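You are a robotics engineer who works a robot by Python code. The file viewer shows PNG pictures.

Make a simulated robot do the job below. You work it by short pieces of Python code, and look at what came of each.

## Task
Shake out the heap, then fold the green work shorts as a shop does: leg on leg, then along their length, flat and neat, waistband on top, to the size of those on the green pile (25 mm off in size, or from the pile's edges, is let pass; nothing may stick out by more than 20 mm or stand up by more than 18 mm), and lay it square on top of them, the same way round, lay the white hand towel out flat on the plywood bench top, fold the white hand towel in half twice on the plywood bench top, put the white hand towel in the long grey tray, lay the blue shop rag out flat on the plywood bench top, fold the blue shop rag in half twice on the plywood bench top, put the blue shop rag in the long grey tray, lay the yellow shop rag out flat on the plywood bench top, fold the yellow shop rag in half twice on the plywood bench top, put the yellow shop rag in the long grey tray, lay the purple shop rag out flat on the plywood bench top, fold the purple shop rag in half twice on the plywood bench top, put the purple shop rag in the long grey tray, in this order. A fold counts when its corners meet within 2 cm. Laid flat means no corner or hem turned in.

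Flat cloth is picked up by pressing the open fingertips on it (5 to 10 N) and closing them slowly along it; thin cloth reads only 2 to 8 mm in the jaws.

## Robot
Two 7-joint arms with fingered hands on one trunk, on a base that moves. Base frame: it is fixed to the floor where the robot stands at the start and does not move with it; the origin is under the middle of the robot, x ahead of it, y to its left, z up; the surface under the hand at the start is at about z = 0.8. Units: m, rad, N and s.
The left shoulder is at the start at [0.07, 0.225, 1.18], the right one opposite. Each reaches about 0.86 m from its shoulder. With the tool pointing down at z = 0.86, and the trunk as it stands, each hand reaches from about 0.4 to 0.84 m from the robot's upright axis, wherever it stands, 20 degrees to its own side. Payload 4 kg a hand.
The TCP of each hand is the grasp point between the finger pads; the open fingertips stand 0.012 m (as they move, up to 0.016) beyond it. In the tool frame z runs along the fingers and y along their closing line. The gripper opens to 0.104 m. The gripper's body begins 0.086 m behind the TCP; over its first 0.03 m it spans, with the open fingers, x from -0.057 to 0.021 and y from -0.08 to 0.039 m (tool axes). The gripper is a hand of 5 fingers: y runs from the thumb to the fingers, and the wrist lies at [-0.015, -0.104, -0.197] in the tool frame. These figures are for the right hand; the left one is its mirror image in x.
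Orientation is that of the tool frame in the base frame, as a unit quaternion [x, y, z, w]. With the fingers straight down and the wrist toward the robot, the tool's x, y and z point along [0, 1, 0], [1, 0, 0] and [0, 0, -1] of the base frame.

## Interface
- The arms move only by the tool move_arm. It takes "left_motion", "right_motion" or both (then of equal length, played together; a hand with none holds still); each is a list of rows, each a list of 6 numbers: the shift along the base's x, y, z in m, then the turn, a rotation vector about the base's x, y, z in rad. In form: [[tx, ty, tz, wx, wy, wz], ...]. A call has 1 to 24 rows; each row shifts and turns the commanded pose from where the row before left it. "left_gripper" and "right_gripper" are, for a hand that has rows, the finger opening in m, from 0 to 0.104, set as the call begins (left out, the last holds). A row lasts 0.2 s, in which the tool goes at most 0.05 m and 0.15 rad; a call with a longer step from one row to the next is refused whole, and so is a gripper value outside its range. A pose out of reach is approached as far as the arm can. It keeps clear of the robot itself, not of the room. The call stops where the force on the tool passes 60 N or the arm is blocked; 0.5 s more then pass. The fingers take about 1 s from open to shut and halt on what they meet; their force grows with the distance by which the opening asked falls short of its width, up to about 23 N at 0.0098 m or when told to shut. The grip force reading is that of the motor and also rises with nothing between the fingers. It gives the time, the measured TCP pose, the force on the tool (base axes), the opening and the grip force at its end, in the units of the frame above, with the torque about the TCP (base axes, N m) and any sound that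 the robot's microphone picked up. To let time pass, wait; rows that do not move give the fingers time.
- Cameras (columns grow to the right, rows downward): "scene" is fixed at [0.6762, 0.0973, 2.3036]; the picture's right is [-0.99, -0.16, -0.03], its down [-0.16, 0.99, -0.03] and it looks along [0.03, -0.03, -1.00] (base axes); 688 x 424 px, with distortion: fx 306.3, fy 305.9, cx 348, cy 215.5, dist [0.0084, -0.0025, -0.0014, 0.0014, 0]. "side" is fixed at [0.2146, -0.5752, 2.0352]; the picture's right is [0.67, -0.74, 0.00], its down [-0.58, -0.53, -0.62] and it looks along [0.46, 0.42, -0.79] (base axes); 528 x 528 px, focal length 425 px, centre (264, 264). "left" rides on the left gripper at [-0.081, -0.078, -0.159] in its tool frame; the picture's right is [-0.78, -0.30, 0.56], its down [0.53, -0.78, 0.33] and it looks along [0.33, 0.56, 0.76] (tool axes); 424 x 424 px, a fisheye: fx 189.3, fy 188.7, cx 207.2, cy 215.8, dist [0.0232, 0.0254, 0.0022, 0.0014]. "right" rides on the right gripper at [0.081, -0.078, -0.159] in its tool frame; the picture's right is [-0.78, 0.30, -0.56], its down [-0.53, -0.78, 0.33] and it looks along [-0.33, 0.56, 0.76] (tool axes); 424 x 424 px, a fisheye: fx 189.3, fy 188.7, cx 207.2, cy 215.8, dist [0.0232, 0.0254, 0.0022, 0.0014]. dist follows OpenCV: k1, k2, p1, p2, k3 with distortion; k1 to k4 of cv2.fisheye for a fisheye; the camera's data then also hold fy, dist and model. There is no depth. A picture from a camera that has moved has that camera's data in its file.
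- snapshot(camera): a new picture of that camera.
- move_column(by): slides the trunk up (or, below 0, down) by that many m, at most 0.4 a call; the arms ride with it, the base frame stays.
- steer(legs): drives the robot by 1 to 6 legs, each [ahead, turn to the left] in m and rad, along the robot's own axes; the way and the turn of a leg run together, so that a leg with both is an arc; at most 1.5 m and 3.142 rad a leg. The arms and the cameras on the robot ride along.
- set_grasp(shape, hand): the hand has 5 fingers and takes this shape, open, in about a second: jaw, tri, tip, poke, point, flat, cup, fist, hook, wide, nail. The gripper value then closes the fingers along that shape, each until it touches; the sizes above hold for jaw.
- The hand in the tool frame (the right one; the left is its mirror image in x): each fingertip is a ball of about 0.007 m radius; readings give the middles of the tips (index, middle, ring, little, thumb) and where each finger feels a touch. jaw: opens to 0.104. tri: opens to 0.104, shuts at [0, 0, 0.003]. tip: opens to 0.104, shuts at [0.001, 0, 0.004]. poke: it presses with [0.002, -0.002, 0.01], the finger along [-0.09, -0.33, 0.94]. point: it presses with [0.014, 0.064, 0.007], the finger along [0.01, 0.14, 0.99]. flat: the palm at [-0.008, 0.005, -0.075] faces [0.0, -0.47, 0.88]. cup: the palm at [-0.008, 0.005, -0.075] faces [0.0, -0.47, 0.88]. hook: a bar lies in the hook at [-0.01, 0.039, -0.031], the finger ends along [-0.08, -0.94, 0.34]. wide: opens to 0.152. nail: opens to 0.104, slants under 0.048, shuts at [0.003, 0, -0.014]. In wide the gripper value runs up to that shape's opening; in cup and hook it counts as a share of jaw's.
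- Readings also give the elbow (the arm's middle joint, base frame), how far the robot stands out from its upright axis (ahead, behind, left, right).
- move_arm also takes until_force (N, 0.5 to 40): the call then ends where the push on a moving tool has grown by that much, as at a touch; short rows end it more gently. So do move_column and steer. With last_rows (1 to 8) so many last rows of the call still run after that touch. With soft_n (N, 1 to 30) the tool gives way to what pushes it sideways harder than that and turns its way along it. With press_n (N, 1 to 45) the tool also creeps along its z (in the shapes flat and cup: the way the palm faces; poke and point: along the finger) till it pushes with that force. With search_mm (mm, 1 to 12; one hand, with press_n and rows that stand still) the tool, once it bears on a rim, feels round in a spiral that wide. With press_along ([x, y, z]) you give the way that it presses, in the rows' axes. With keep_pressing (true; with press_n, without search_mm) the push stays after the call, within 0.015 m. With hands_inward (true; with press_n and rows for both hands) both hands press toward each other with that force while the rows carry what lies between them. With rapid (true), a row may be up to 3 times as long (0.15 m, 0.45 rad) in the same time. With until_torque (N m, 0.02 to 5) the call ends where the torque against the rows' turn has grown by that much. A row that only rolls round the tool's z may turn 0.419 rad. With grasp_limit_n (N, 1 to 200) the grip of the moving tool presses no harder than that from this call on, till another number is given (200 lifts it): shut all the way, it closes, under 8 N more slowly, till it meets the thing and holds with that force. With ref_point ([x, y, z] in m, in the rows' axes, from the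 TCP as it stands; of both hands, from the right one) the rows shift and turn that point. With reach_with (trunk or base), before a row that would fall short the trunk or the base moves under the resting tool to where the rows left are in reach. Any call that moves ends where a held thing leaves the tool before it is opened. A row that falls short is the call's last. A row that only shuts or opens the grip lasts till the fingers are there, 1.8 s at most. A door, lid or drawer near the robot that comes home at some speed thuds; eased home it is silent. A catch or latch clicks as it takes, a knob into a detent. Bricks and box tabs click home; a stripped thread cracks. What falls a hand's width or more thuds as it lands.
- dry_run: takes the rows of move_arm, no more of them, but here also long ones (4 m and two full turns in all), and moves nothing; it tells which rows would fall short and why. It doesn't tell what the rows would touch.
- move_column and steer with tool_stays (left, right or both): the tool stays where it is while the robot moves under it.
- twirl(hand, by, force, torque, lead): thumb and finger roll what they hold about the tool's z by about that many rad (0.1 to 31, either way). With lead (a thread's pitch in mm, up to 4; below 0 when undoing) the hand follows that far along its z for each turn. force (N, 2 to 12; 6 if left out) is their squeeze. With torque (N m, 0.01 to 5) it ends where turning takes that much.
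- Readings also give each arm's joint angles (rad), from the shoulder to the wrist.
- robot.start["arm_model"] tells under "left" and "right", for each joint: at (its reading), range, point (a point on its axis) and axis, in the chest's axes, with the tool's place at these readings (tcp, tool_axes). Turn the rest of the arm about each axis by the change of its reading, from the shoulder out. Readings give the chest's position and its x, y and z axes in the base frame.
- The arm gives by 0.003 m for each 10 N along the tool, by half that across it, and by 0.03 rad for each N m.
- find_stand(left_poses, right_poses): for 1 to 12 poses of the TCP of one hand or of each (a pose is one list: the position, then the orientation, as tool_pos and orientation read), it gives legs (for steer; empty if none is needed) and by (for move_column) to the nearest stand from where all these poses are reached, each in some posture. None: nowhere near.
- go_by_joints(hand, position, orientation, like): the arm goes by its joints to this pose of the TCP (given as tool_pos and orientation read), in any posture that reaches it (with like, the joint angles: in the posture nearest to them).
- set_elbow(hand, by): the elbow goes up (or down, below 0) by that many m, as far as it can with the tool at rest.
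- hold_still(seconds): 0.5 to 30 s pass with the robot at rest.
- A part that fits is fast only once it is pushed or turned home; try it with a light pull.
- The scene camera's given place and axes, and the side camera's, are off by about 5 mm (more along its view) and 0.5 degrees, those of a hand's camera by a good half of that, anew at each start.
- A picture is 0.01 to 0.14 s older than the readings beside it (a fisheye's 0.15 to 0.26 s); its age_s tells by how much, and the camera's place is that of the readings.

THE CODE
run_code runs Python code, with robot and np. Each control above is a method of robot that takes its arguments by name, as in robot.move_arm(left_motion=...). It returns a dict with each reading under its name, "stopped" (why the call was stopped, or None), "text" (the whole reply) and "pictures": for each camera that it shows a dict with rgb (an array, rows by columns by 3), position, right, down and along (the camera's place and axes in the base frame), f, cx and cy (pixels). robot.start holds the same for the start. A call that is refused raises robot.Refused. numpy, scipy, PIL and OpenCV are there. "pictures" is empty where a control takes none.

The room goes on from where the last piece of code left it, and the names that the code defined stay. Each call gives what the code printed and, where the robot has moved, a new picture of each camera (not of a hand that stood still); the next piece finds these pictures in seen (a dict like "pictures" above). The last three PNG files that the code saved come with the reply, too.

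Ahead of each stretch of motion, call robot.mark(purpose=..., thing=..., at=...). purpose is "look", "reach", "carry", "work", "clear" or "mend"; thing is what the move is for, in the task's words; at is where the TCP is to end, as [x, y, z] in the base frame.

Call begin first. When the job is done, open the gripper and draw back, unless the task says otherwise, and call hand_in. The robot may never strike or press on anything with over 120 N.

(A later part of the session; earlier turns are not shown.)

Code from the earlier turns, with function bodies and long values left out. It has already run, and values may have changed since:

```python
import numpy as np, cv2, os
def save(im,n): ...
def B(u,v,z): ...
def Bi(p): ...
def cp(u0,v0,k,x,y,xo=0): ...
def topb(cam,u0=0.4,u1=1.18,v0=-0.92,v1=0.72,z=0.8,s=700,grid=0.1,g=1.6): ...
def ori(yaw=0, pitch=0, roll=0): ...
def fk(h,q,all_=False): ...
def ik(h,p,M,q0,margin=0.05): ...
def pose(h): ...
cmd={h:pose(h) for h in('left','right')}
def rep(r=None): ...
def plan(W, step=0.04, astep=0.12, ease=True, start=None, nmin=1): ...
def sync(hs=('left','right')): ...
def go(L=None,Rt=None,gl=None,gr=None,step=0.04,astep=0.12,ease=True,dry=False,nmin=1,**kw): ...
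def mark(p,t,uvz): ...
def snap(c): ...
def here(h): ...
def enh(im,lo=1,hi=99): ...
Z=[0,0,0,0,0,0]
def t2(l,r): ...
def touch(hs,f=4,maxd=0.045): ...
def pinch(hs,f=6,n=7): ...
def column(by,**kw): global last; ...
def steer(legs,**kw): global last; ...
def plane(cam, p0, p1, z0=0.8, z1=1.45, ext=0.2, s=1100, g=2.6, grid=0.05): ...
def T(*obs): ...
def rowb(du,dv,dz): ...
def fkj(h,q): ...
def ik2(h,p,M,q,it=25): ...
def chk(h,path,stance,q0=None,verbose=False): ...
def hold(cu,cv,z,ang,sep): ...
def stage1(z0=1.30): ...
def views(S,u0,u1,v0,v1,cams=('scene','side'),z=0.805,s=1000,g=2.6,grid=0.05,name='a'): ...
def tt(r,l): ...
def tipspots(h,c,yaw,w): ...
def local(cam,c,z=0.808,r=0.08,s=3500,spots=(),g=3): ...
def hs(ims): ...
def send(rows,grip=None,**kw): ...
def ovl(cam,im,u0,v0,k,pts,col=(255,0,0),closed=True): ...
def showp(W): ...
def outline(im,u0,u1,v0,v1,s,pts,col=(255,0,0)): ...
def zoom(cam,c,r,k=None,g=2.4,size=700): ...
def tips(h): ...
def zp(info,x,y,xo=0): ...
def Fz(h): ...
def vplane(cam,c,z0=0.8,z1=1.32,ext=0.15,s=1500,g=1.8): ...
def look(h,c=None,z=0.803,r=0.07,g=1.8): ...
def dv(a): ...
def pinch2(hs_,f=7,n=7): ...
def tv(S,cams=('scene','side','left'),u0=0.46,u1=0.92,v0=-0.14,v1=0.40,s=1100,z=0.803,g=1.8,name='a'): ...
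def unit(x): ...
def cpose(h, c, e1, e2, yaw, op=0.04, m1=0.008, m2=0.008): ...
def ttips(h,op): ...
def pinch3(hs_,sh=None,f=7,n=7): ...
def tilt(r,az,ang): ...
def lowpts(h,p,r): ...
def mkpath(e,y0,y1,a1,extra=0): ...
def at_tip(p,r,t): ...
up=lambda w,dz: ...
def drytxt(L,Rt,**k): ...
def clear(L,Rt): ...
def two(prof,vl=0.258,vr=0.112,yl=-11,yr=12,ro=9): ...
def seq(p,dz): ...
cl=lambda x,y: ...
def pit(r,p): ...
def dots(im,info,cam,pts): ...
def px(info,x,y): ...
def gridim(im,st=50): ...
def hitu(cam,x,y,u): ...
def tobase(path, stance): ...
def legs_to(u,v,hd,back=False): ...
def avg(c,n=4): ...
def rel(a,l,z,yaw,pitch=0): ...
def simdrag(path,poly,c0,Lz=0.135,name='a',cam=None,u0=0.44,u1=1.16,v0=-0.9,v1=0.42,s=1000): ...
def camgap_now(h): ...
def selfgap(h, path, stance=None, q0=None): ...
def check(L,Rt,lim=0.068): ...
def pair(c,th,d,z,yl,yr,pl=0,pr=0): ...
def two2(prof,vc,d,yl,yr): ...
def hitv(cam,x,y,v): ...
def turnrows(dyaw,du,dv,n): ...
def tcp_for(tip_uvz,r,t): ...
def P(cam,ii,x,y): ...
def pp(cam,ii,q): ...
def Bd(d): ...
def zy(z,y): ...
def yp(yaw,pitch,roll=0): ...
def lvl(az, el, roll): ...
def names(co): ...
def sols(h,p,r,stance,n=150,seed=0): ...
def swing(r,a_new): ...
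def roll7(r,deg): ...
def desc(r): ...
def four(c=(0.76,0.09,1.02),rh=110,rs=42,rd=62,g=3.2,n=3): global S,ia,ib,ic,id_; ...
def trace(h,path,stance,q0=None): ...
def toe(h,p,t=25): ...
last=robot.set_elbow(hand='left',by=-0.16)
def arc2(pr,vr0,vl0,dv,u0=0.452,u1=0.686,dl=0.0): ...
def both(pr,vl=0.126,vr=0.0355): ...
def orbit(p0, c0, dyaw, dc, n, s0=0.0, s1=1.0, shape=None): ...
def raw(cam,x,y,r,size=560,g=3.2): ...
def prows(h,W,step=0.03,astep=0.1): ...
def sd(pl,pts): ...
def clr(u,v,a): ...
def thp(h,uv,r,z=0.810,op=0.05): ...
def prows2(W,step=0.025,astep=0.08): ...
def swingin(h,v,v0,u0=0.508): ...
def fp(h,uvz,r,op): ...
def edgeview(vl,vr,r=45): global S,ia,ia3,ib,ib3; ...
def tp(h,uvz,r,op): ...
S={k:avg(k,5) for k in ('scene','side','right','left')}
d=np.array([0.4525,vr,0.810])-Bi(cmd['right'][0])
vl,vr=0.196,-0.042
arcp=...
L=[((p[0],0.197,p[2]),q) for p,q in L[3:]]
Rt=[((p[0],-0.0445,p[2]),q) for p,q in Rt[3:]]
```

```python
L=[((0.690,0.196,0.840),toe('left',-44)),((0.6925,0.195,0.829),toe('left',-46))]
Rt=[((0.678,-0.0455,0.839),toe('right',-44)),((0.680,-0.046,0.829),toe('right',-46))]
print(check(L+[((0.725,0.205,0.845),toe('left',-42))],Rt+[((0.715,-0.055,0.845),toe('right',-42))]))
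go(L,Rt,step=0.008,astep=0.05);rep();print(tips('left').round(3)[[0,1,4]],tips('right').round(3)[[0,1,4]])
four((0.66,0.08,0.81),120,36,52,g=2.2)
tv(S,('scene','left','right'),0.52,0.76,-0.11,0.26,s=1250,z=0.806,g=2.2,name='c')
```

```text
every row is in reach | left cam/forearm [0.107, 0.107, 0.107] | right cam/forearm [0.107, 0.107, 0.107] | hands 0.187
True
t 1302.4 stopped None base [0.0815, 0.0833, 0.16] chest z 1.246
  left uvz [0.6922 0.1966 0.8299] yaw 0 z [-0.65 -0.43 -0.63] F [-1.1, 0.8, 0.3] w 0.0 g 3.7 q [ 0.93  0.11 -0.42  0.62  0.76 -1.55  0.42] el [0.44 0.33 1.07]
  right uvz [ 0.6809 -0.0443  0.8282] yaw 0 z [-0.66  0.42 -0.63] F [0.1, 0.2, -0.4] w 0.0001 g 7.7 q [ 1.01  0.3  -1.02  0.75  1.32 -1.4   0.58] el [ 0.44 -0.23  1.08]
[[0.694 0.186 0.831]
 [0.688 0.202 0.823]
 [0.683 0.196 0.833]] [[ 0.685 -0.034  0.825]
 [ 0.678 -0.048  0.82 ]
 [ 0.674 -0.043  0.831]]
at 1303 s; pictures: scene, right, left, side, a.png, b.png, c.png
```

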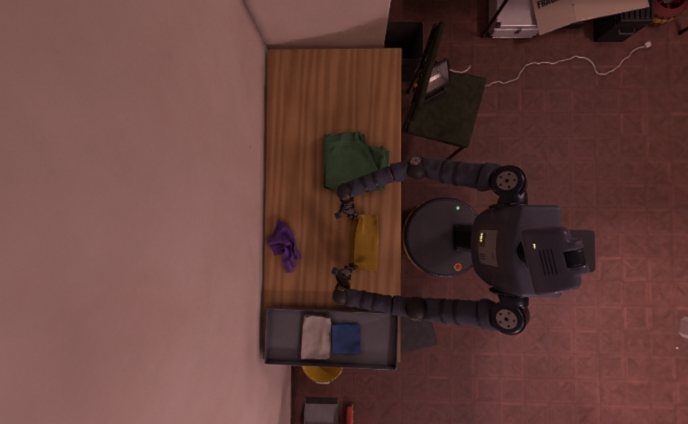

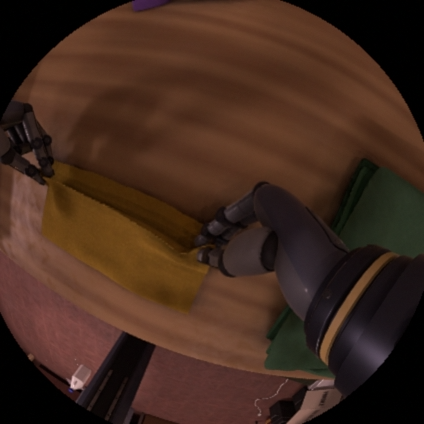

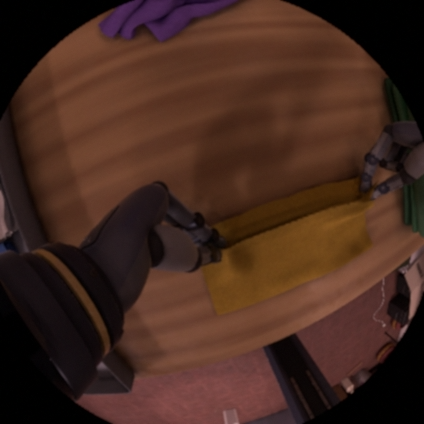

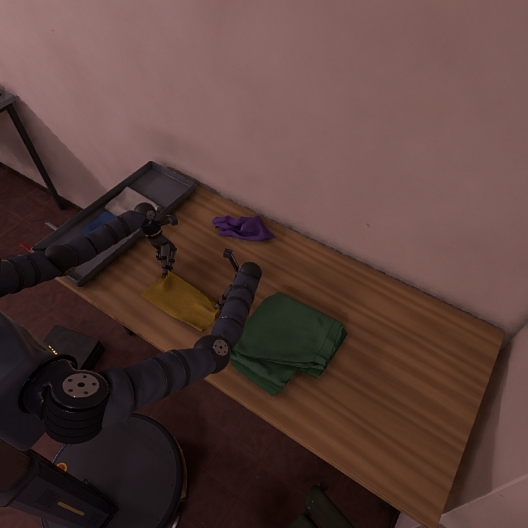

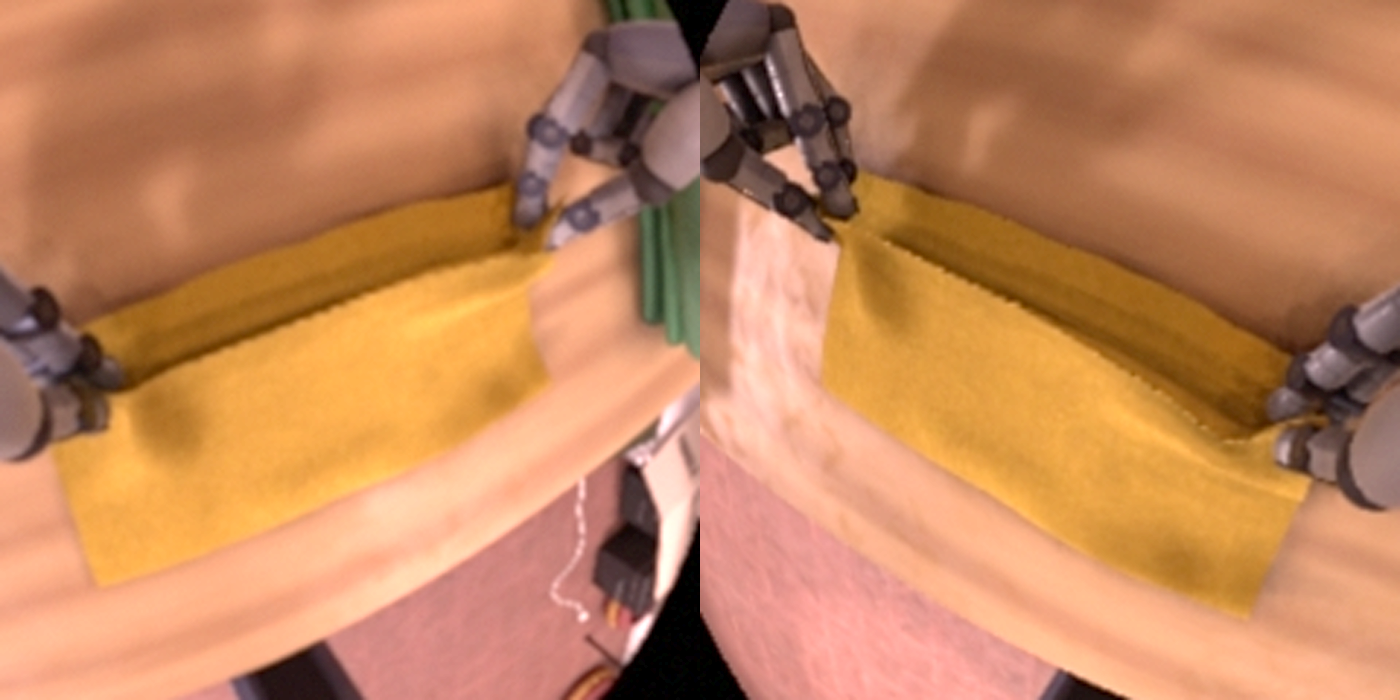

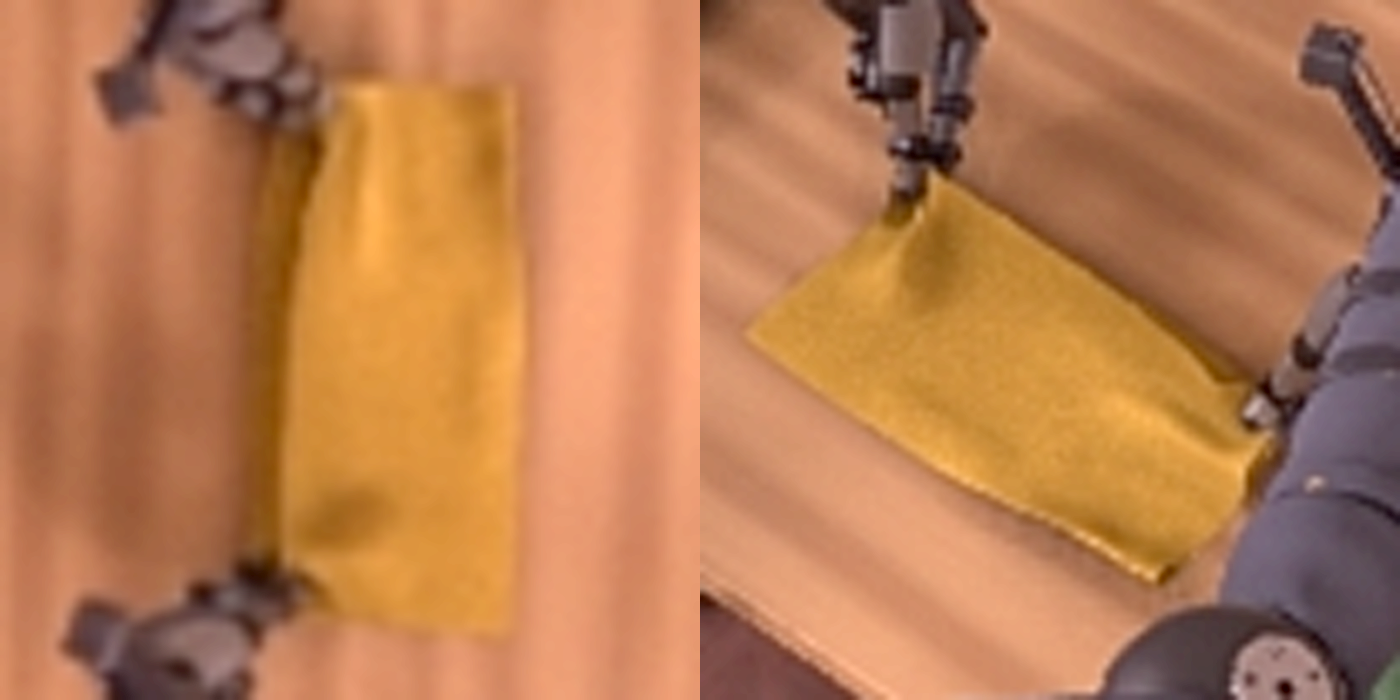

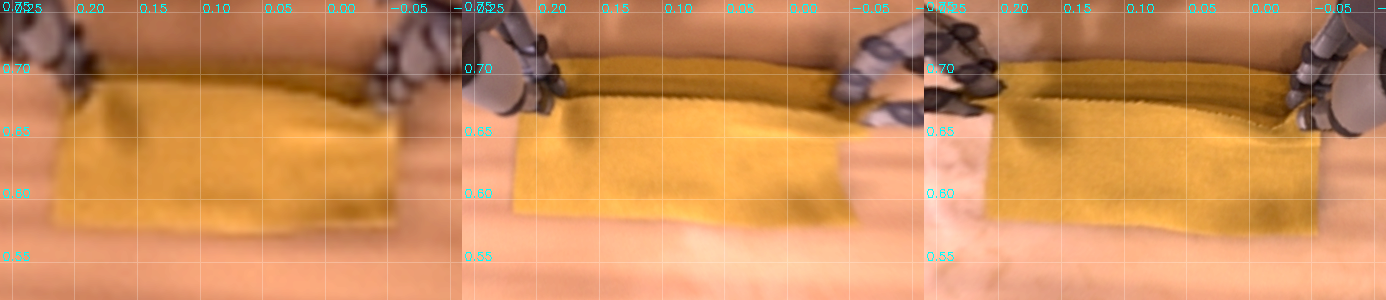

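```python
mark('clear','yellow shop rag',(0.72,0.22,0.90))
send({'left':[rowb(0,0,0.002)]*2+[Z],'right':[rowb(0,0,0.0025)]*2+[Z]},{'left':0.022,'right':0.022})
L=[((0.708,0.198,0.836),toe('left',-44)),((0.727,0.205,0.846),toe('left',-38)),((0.735,0.235,0.90),toe('left',-15))]
Rt=[((0.698,-0.049,0.836),toe('right',-44)),((0.718,-0.055,0.846),toe('right',-38)),((0.728,-0.075,0.90),toe('right',-15))]
if check(L,Rt): go(L,Rt,step=0.016,astep=0.09);rep()
four((0.65,0.08,0.81),100,36,52,g=2.2)
tv(S,('scene','left','right'),0.52,0.76,-0.11,0.26,s=1250,z=0.806,g=2.2,name='c')
```

```text
every row is in reach | left cam/forearm [0.107, 0.107, 0.107] | right cam/forearm [0.107, 0.107, 0.107] | hands 0.190
t 1306.3 stopped None base [0.0815, 0.0833, 0.16] chest z 1.2478
  left uvz [0.736  0.2356 0.8998] yaw -0 z [-0.23 -0.43 -0.88] F [0.9, 0.1, 0.0] w 0.0238 g 0.0 q [ 0.71  0.3  -0.34  1.27  0.72 -1.38  0.43] el [0.38 0.39 1.02]
  right uvz [ 0.7263 -0.0757  0.8997] yaw -0 z [-0.24  0.43 -0.87] F [0.2, 0.3, 0.0] w 0.0233 g 0.1 q [ 0.94  0.6  -0.98  1.33  1.12 -1.08  0.75] el [ 0.4  -0.33  1.09]
at 1306 s; pictures: scene, right, left, side, a.png, b.png, c.png
```

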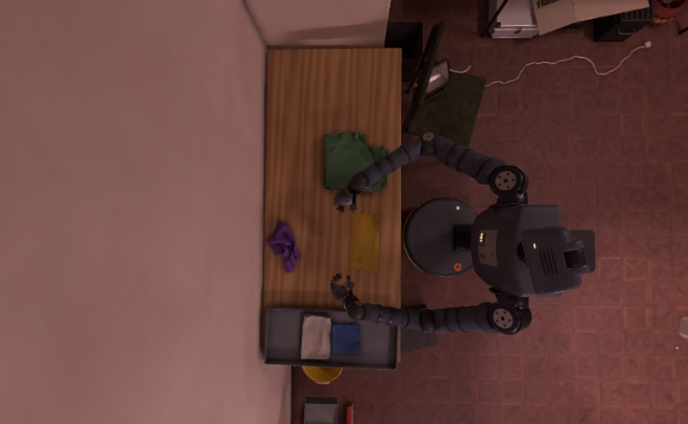

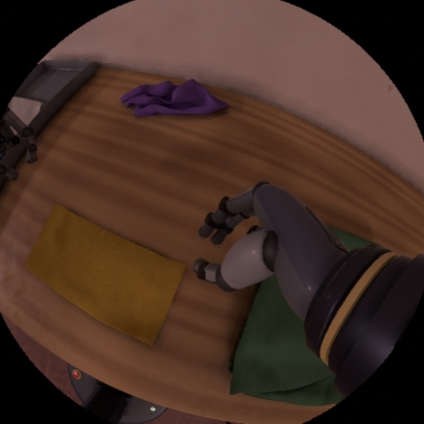

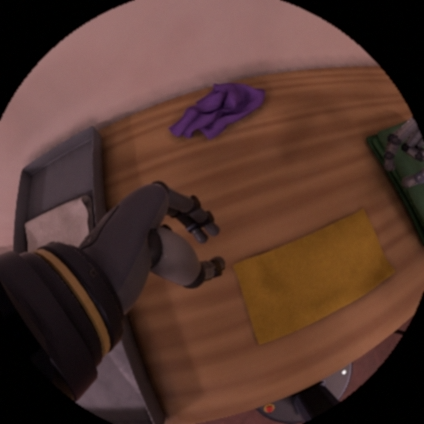

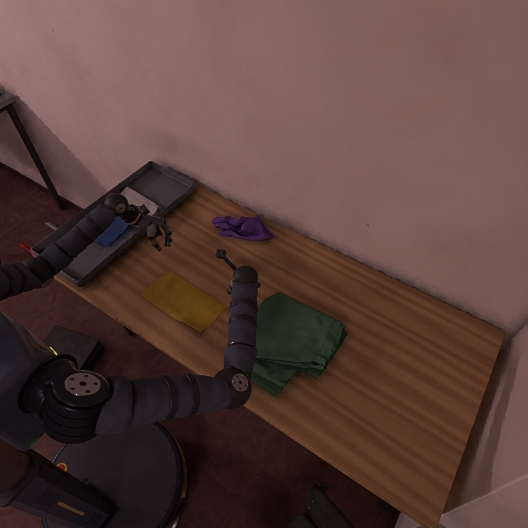

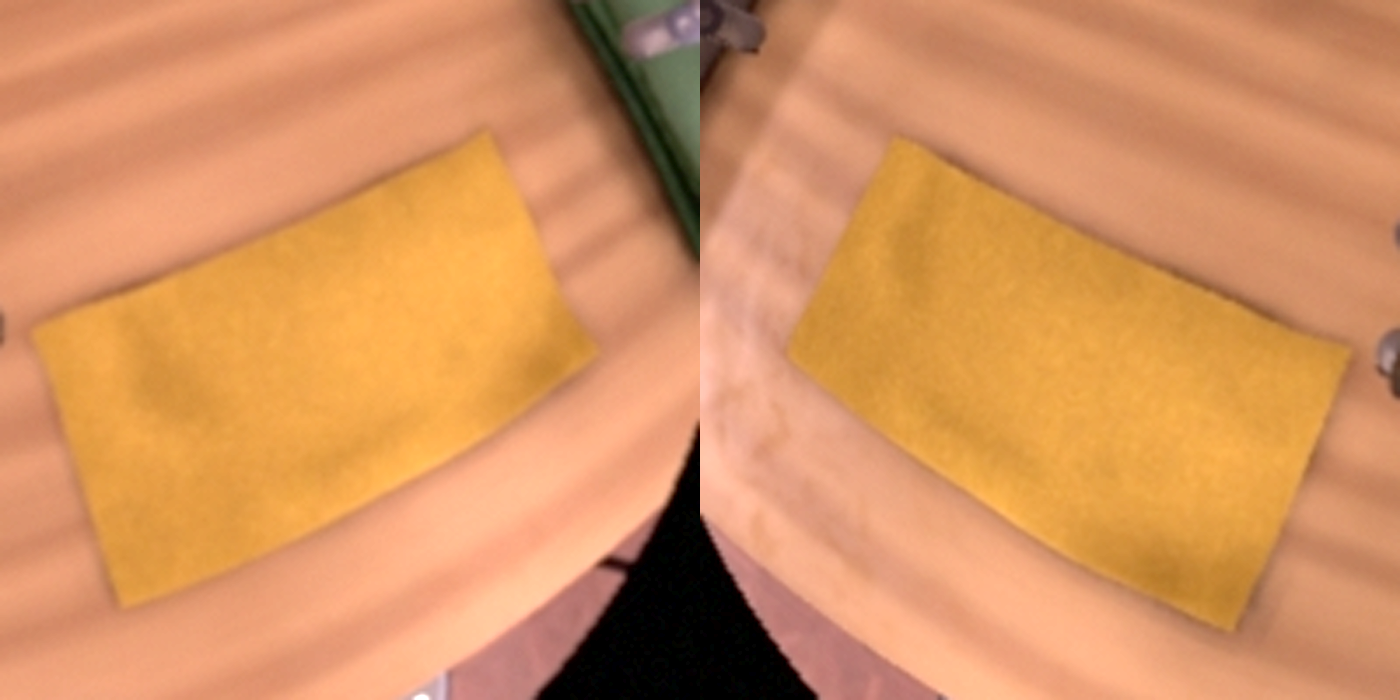

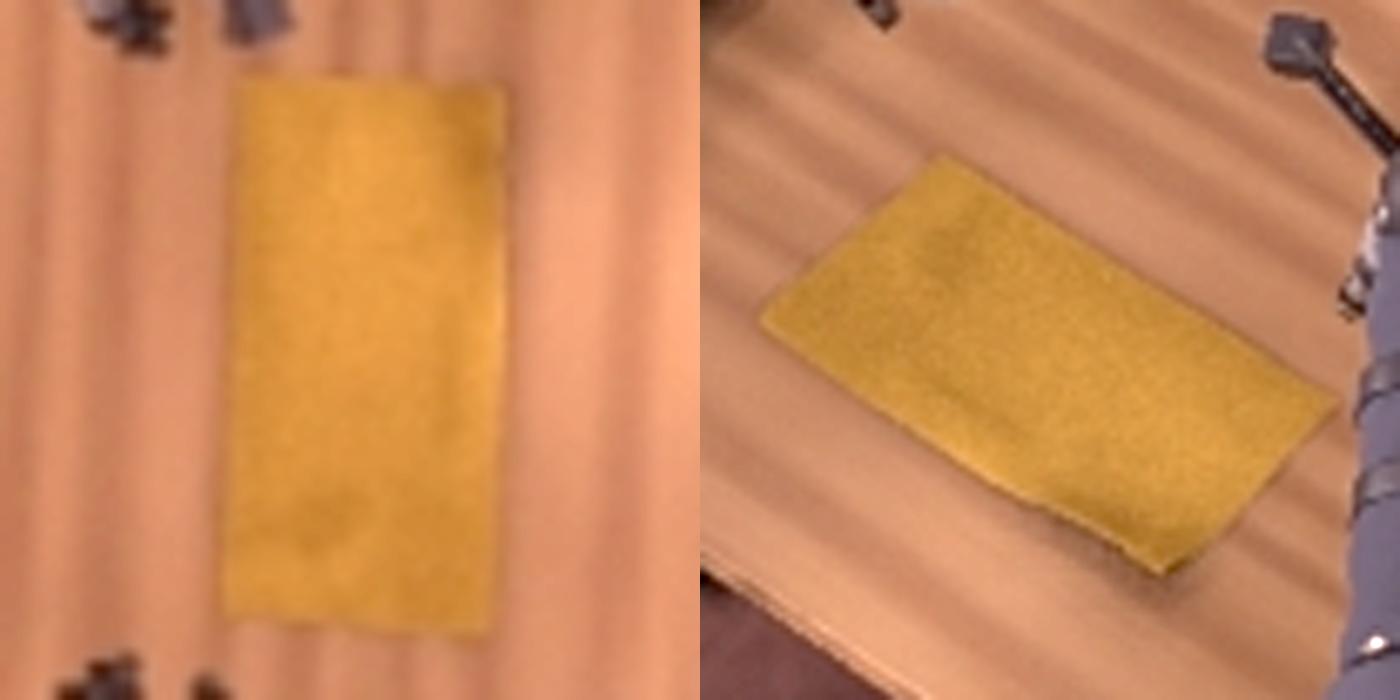

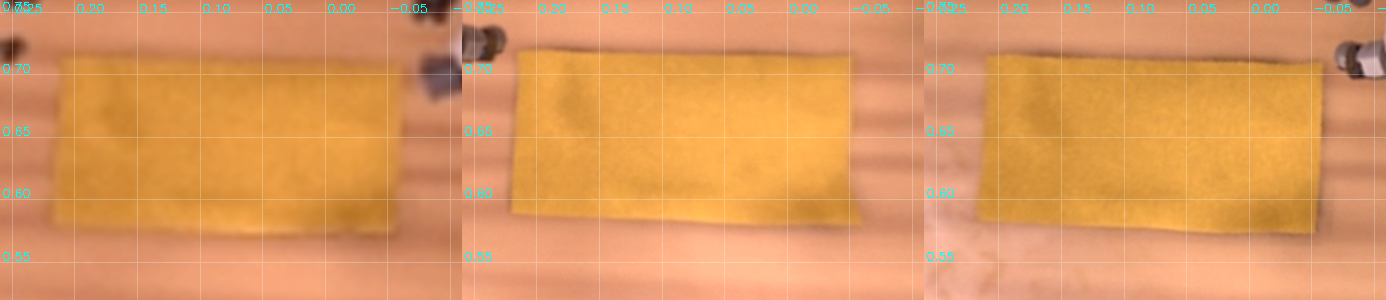

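```python
def turnplan(pl0,pr0,c1,a1,yl,yr,n=6,pl_=15,pr_=15,z=0.812):
    pl0,pr0=np.array(pl0),np.array(pr0);c0=(pl0+pr0)/2;d=pl0-pr0;a0=np.arctan2(d[1],d[0]);h=np.linalg.norm(d)/2;WL=[];WR=[]
    for s in np.arange(1,n+1)/n:
        a=a0+s*(np.radians(a1)-a0);c=c0+(np.array(c1)-c0)*s**2;e=h*np.array([np.cos(a),np.sin(a)])
        WL.append(thp('left',c+e,ori(yl[0]+s*(yl[1]-yl[0]),pl_),z));WR.append(thp('right',c-e,ori(yr[0]+s*(yr[1]-yr[0]),pr_),z))
    return WL,WR
pl0,pr0=(0.647,0.18),(0.642,-0.022)
for yl,yr in [((-22,-45),(24,30)),((-22,-30),(24,45)),((-10,-10),(30,45)),((-30,-50),(24,20))]:
    WL,WR=turnplan(pl0,pr0,(0.606,0.08),0,yl,yr)
    L=[thp('left',pl0,ori(yl[0],15),0.845),thp('left',pl0,ori(yl[0],15),0.816)];Rt=[thp('right',pr0,ori(yr[0],15),0.845),thp('right',pr0,ori(yr[0],15),0.816)]
    print(yl,yr,check(L+WL,Rt+WR))
```

```text
every row is in reach | left cam/forearm [0.107, 0.107, 0.107, 0.107, 0.107, 0.107, 0.107, 0.107] | right cam/forearm [0.107, 0.107, 0.107, 0.107, 0.107, 0.107, 0.107, 0.107] | hands 0.019
(-22, -45) (24, 30) True
every row is in reach | left cam/forearm [0.107, 0.107, 0.107, 0.107, 0.107, 0.107, 0.107, 0.107] | right cam/forearm [0.107, 0.107, 0.107, 0.107, 0.107, 0.107, 0.107, 0.107] | hands 0.016
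(-22, -30) (24, 45) True
every row is in reach | left cam/forearm [0.107, 0.107, 0.107, 0.107, 0.107, 0.107, 0.107, 0.107] | right cam/forearm [0.107, 0.107, 0.107, 0.107, 0.107, 0.107, 0.107, 0.107] | hands 0.020
(-10, -10) (30, 45) True
every row is in reach | left cam/forearm [0.107, 0.107, 0.107, 0.107, 0.107, 0.107, 0.107, 0.107] | right cam/forearm [0.107, 0.107, 0.107, 0.107, 0.107, 0.107, 0.107, 0.107] | hands 0.026
(-30, -50) (24, 20) True
at 1306 s; pictures: scene, side
```

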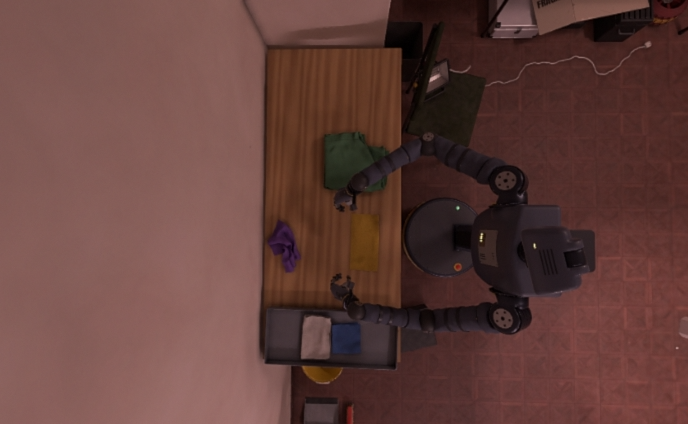

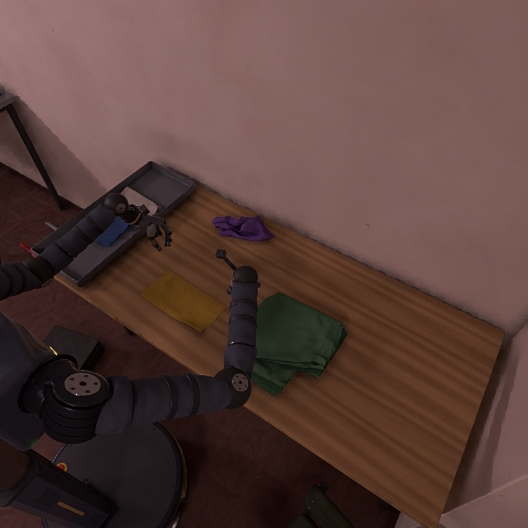

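```python
yl,yr=(-30,-50),(24,20)
WL,WR=turnplan(pl0,pr0,(0.606,0.08),0,yl,yr)
L=[thp('left',pl0,ori(yl[0],10),0.85),thp('left',pl0,ori(yl[0],15),0.817)];Rt=[thp('right',pr0,ori(yr[0],10),0.85),thp('right',pr0,ori(yr[0],15),0.817)]
mark('reach','yellow shop rag',L[-1][0])
go(L,Rt,gl=0.05,gr=0.05,step=0.025,astep=0.12)
send({'left':[Z]*5,'right':[Z]*5},press_n=2.5,press_along=[0,0,-1]);print(tips('left').round(4)[4],tips('right').round(4)[4],Fz('left'),Fz('right'))
mark('work','yellow shop rag',WR[-1][0])
r=prows2({'left':WL,'right':WR},step=0.014);print(len(r['left']))
send({h:np.vstack([r[h],[Z]]) for h in r},press_n=2.5,press_along=[0,0,-1]);rep();print(tips('left').round(4)[4],tips('right').round(4)[4])
four((0.60,0.08,0.81),120,36,52,g=2.2)
tv(S,('scene','left','right'),0.43,0.78,-0.07,0.23,s=1550,z=0.805,g=2.2,name='c')
```

```text
[0.6462 0.1817 0.8113] [ 0.6406 -0.0223  0.8115] -0.6 -0.3
14
t 1313.4 stopped None base [0.0815, 0.0833, 0.16] chest z 1.2462
  left uvz [0.7264 0.0572 0.8222] yaw -50 z [ 0.17 -0.2  -0.97] F [0.4, 0.9, 1.7] w 0.0499 g 0.0 q [ 0.68  0.2  -0.8   1.16  0.92 -0.71 -0.43] el [0.38 0.35 1.  ]
  right uvz [0.532  0.0897 0.8213] yaw 20 z [ 0.24  0.08 -0.97] F [-0.4, -0.2, 3.5] w 0.0505 g 0.1 q [ 0.39  0.41 -1.2   1.96 -0.22 -1.17  1.02] el [ 0.29 -0.26  0.96]
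[0.7052 0.0806 0.8113] [0.5028 0.079  0.8109]
at 1313 s; pictures: scene, right, left, side, a.png, b.png, c.png
```

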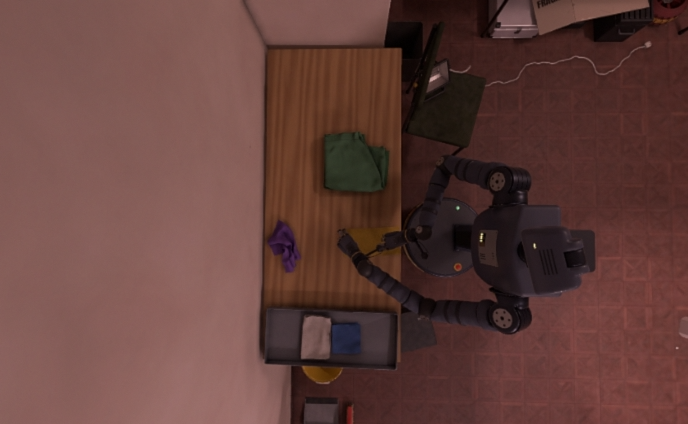

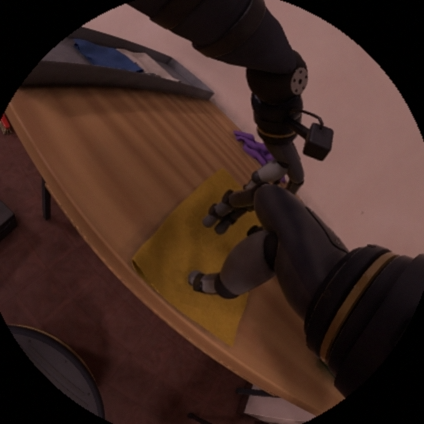

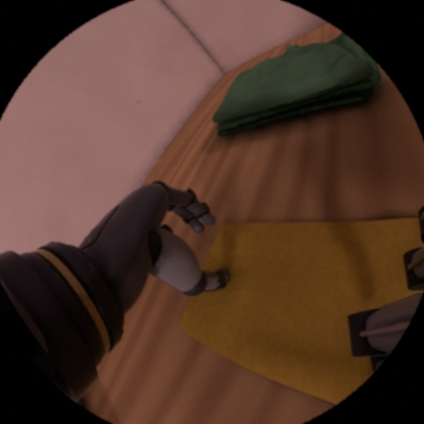

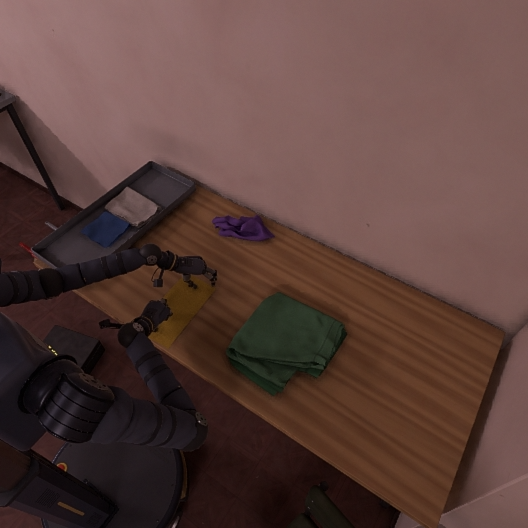

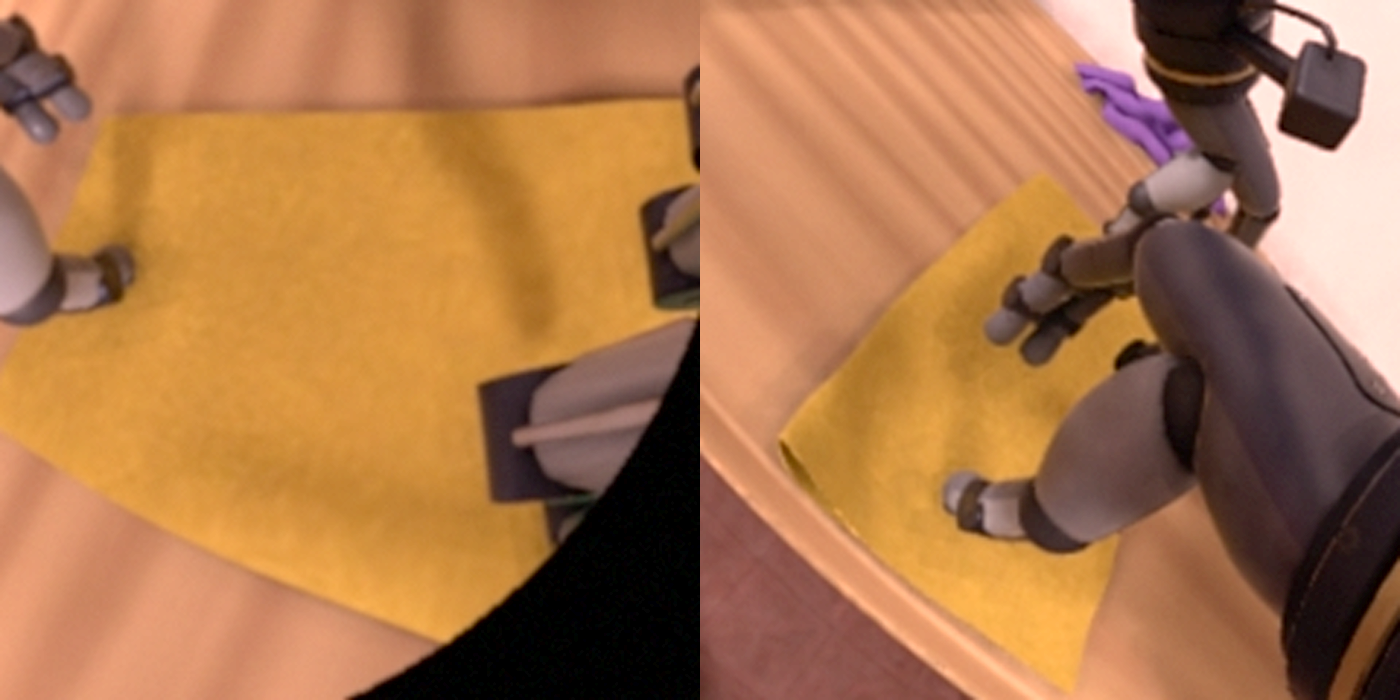

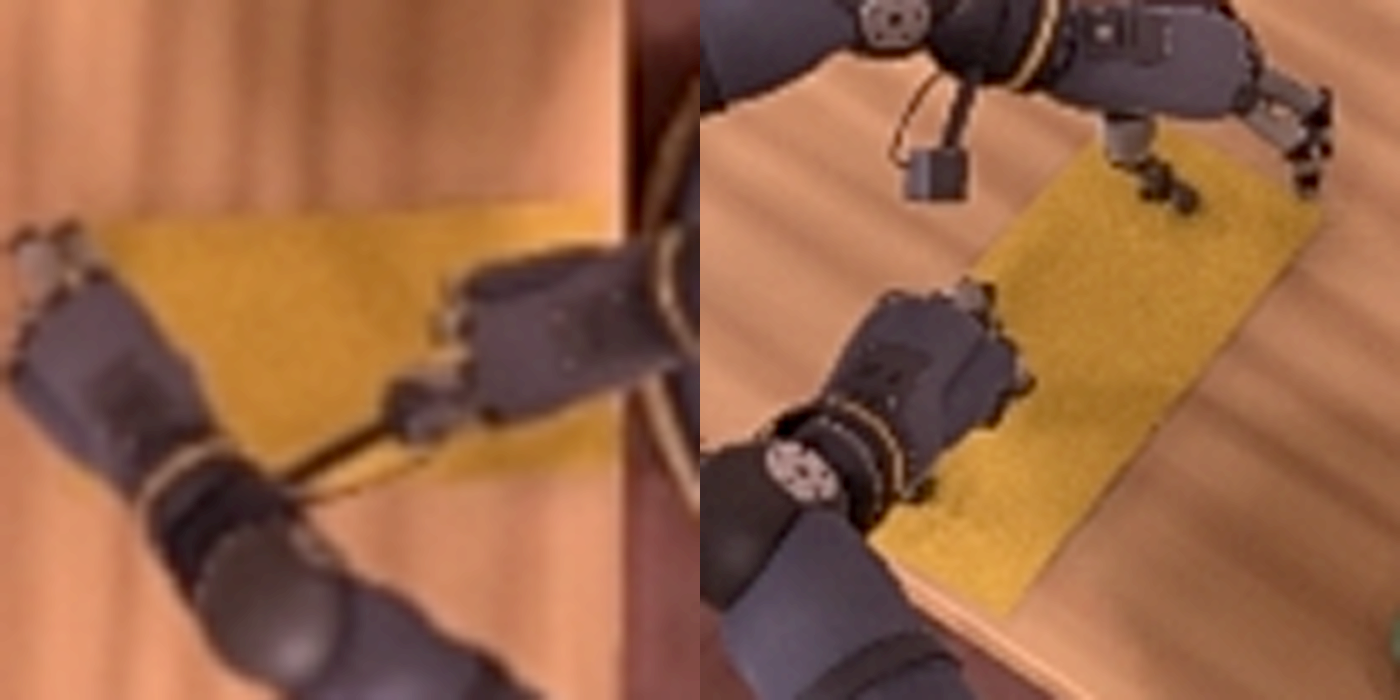

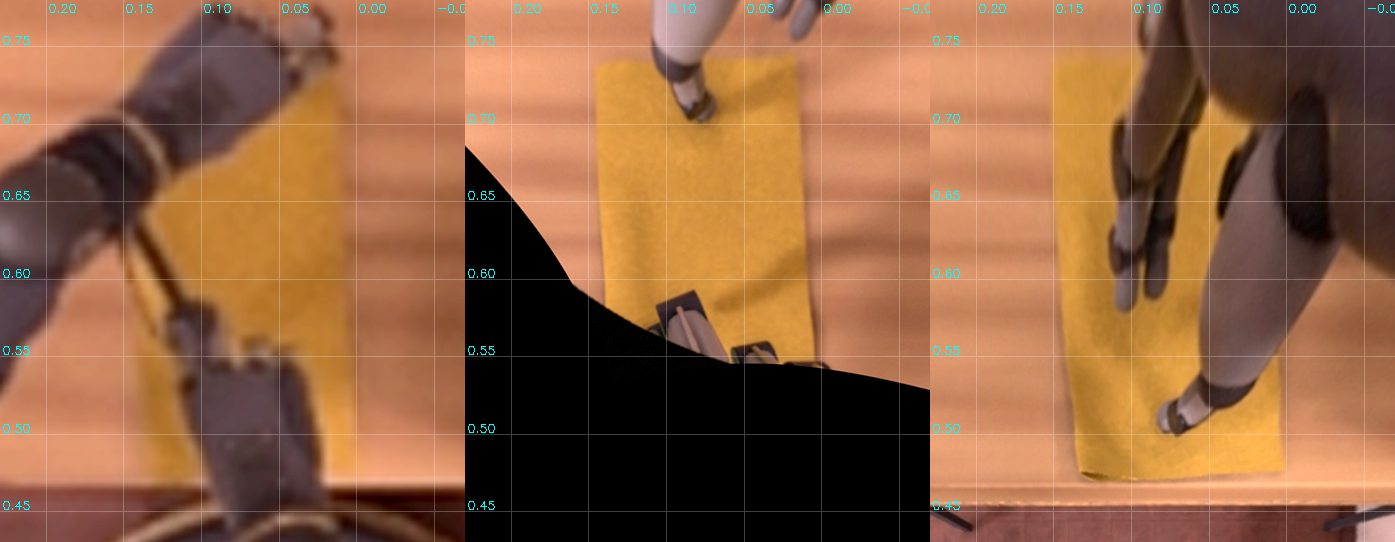

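```python
sync();pl=Bi(cmd['left'][0]);pr=Bi(cmd['right'][0]);vr=0.023
olf=ori(-45,15)
L=[((pl[0],pl[1],0.855),ori(-50,15)),((0.69,0.075,0.885),ori(-48,15)),((0.62,0.08,0.88),olf),thp('left',(0.54,0.082),olf,0.85),thp('left',(0.518,0.078),olf,0.83),thp('left',(0.517,0.078),olf,0.816)]
Rt=[((pr[0],pr[1],0.845),ori(20,15)),((0.455,0.04,0.865),toe('right',40)),((0.418,0.015,0.832),toe('right',68)),((0.428,0.013,0.812),toe('right',80)),((0.445,0.019,0.809),toe('right',80)),((0.453,vr,0.809),toe('right',80))]
if check(L+[thp('left',(0.48,0.078),olf)],Rt+[Rt[-1]]):
    mark('reach','yellow shop rag',Rt[-1][0])
    go(L,Rt,gr=0.036,step=0.026,astep=0.13)
    send({'left':[Z]*5},press_n=2.5,press_along=[0,0,-1]);rep();print(tips('left').round(4)[4],tips('right').round(4)[[0,1,4]])
    four((0.47,0.06,0.80),70,22,30,g=2.2)
```

```text
every row is in reach | left cam/forearm [0.107, 0.107, 0.107, 0.107, 0.107, 0.107, 0.107] | right cam/forearm [0.107, 0.107, 0.107, 0.107, 0.107, 0.107, 0.107] | hands 0.020
t 1318.3 stopped None base [0.0815, 0.0833, 0.16] chest z 1.2474
  left uvz [0.5383 0.0562 0.821 ] yaw -45 z [ 0.18 -0.19 -0.97] F [0.0, -0.4, 0.9] w 0.0501 g 0.2 q [ 0.2   0.38 -0.8   1.91  0.32 -0.86  0.11] el [0.24 0.4  0.94]
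  right uvz [0.4532 0.023  0.8071] yaw 1 z [ 0.89  0.43 -0.15] F [-0.4, -0.4, -0.7] w 0.0369 g 0.0 q [ 0.01  0.46 -1.26  1.32 -2.27 -1.38  2.63] el [ 0.18 -0.28  0.94]
[0.5166 0.0779 0.809 ] [[0.4568 0.0336 0.8318]
 [0.4656 0.0164 0.8303]
 [0.4503 0.0244 0.7813]]
at 1318 s; pictures: scene, right, left, side, a.png, b.png
```

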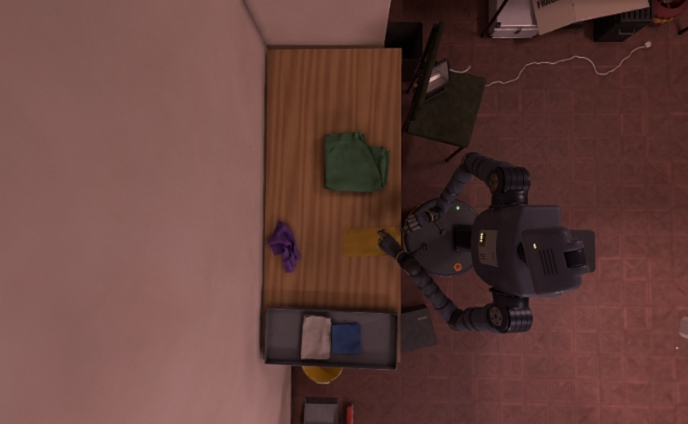

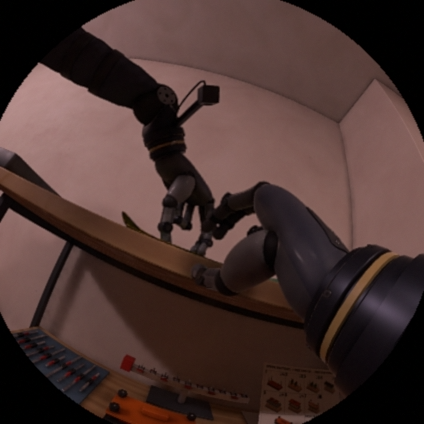

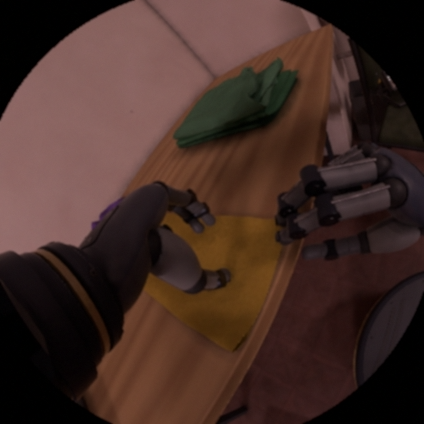

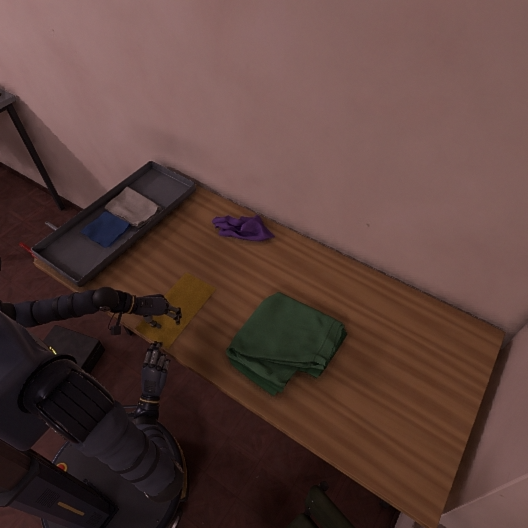

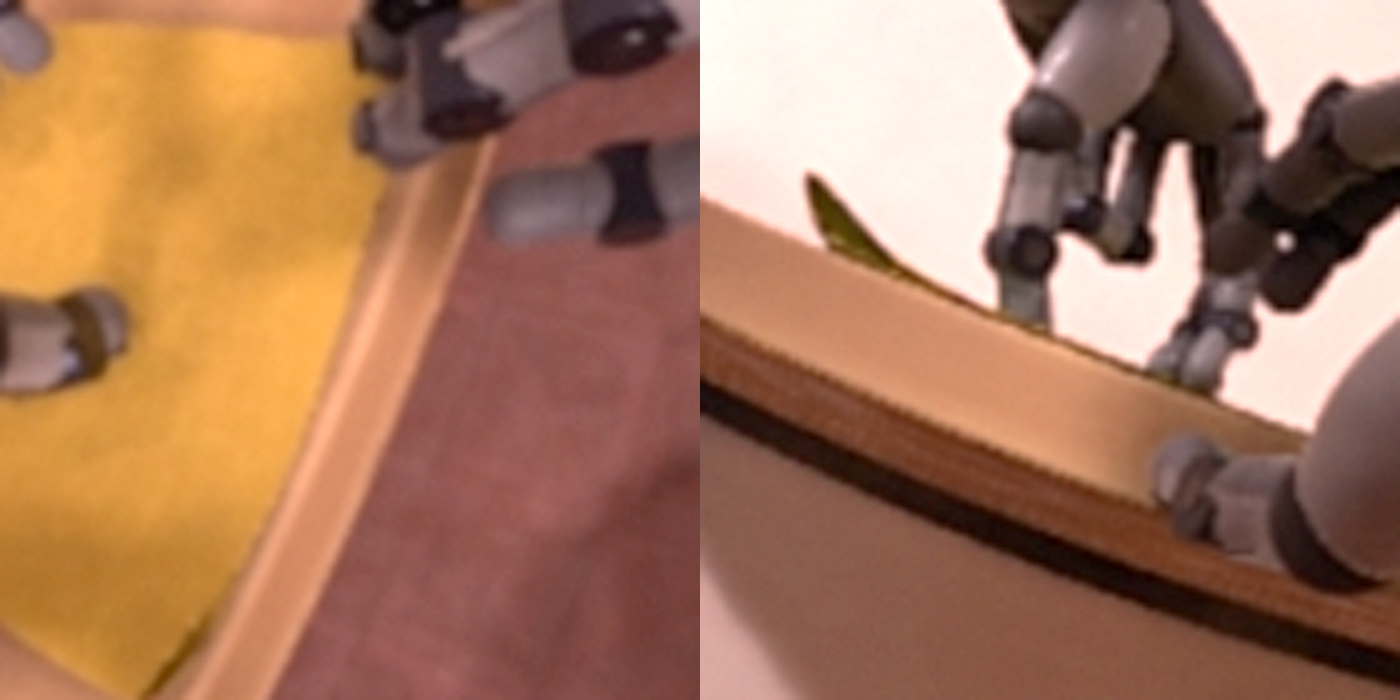

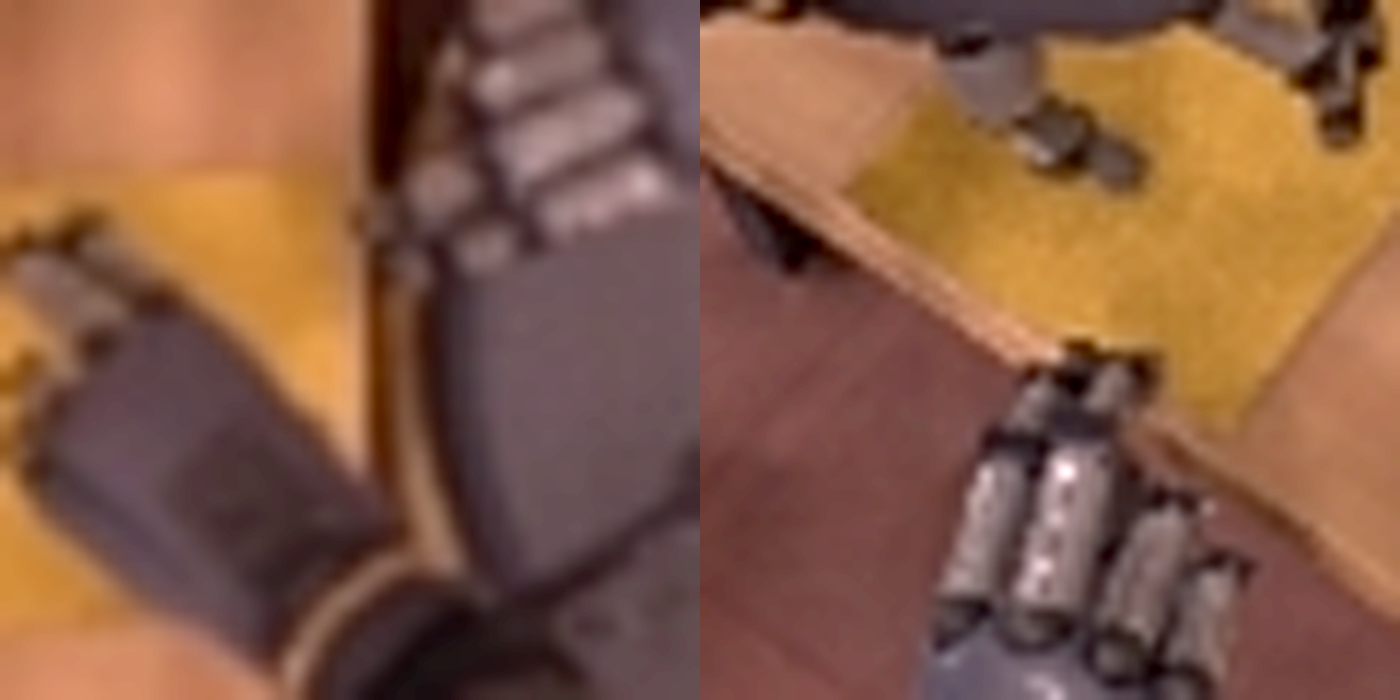

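```python
mark('work','yellow shop rag',(0.508,0.056,0.821))
send({'left':[Z]+[rowb(-0.0062,0,0)]*5+[Z]},press_n=2.5,press_along=[0,0,-1]);rep();print(tips('left').round(4)[4])
four((0.455,0.04,0.80),55,20,28,g=2.2)
```

```text
t 1320.1 stopped None base [0.0815, 0.0833, 0.16] chest z 1.2474
  left uvz [0.5071 0.0564 0.8224] yaw -45 z [ 0.19 -0.19 -0.96] F [0.9, 1.2, 3.0] w 0.0499 g 0.1 q [ 0.12  0.39 -0.81  1.99  0.25 -0.87  0.14] el [0.21 0.41 0.94]
  right uvz [0.4532 0.0229 0.8071] yaw 1 z [ 0.89  0.43 -0.15] F [-0.3, 0.0, 0.3] w 0.0369 g 0.0 q [ 0.01  0.46 -1.26  1.32 -2.27 -1.38  2.63] el [ 0.18 -0.28  0.94]
[0.4854 0.0781 0.8104]
at 1320 s; pictures: scene, left, side, a.png, b.png
```

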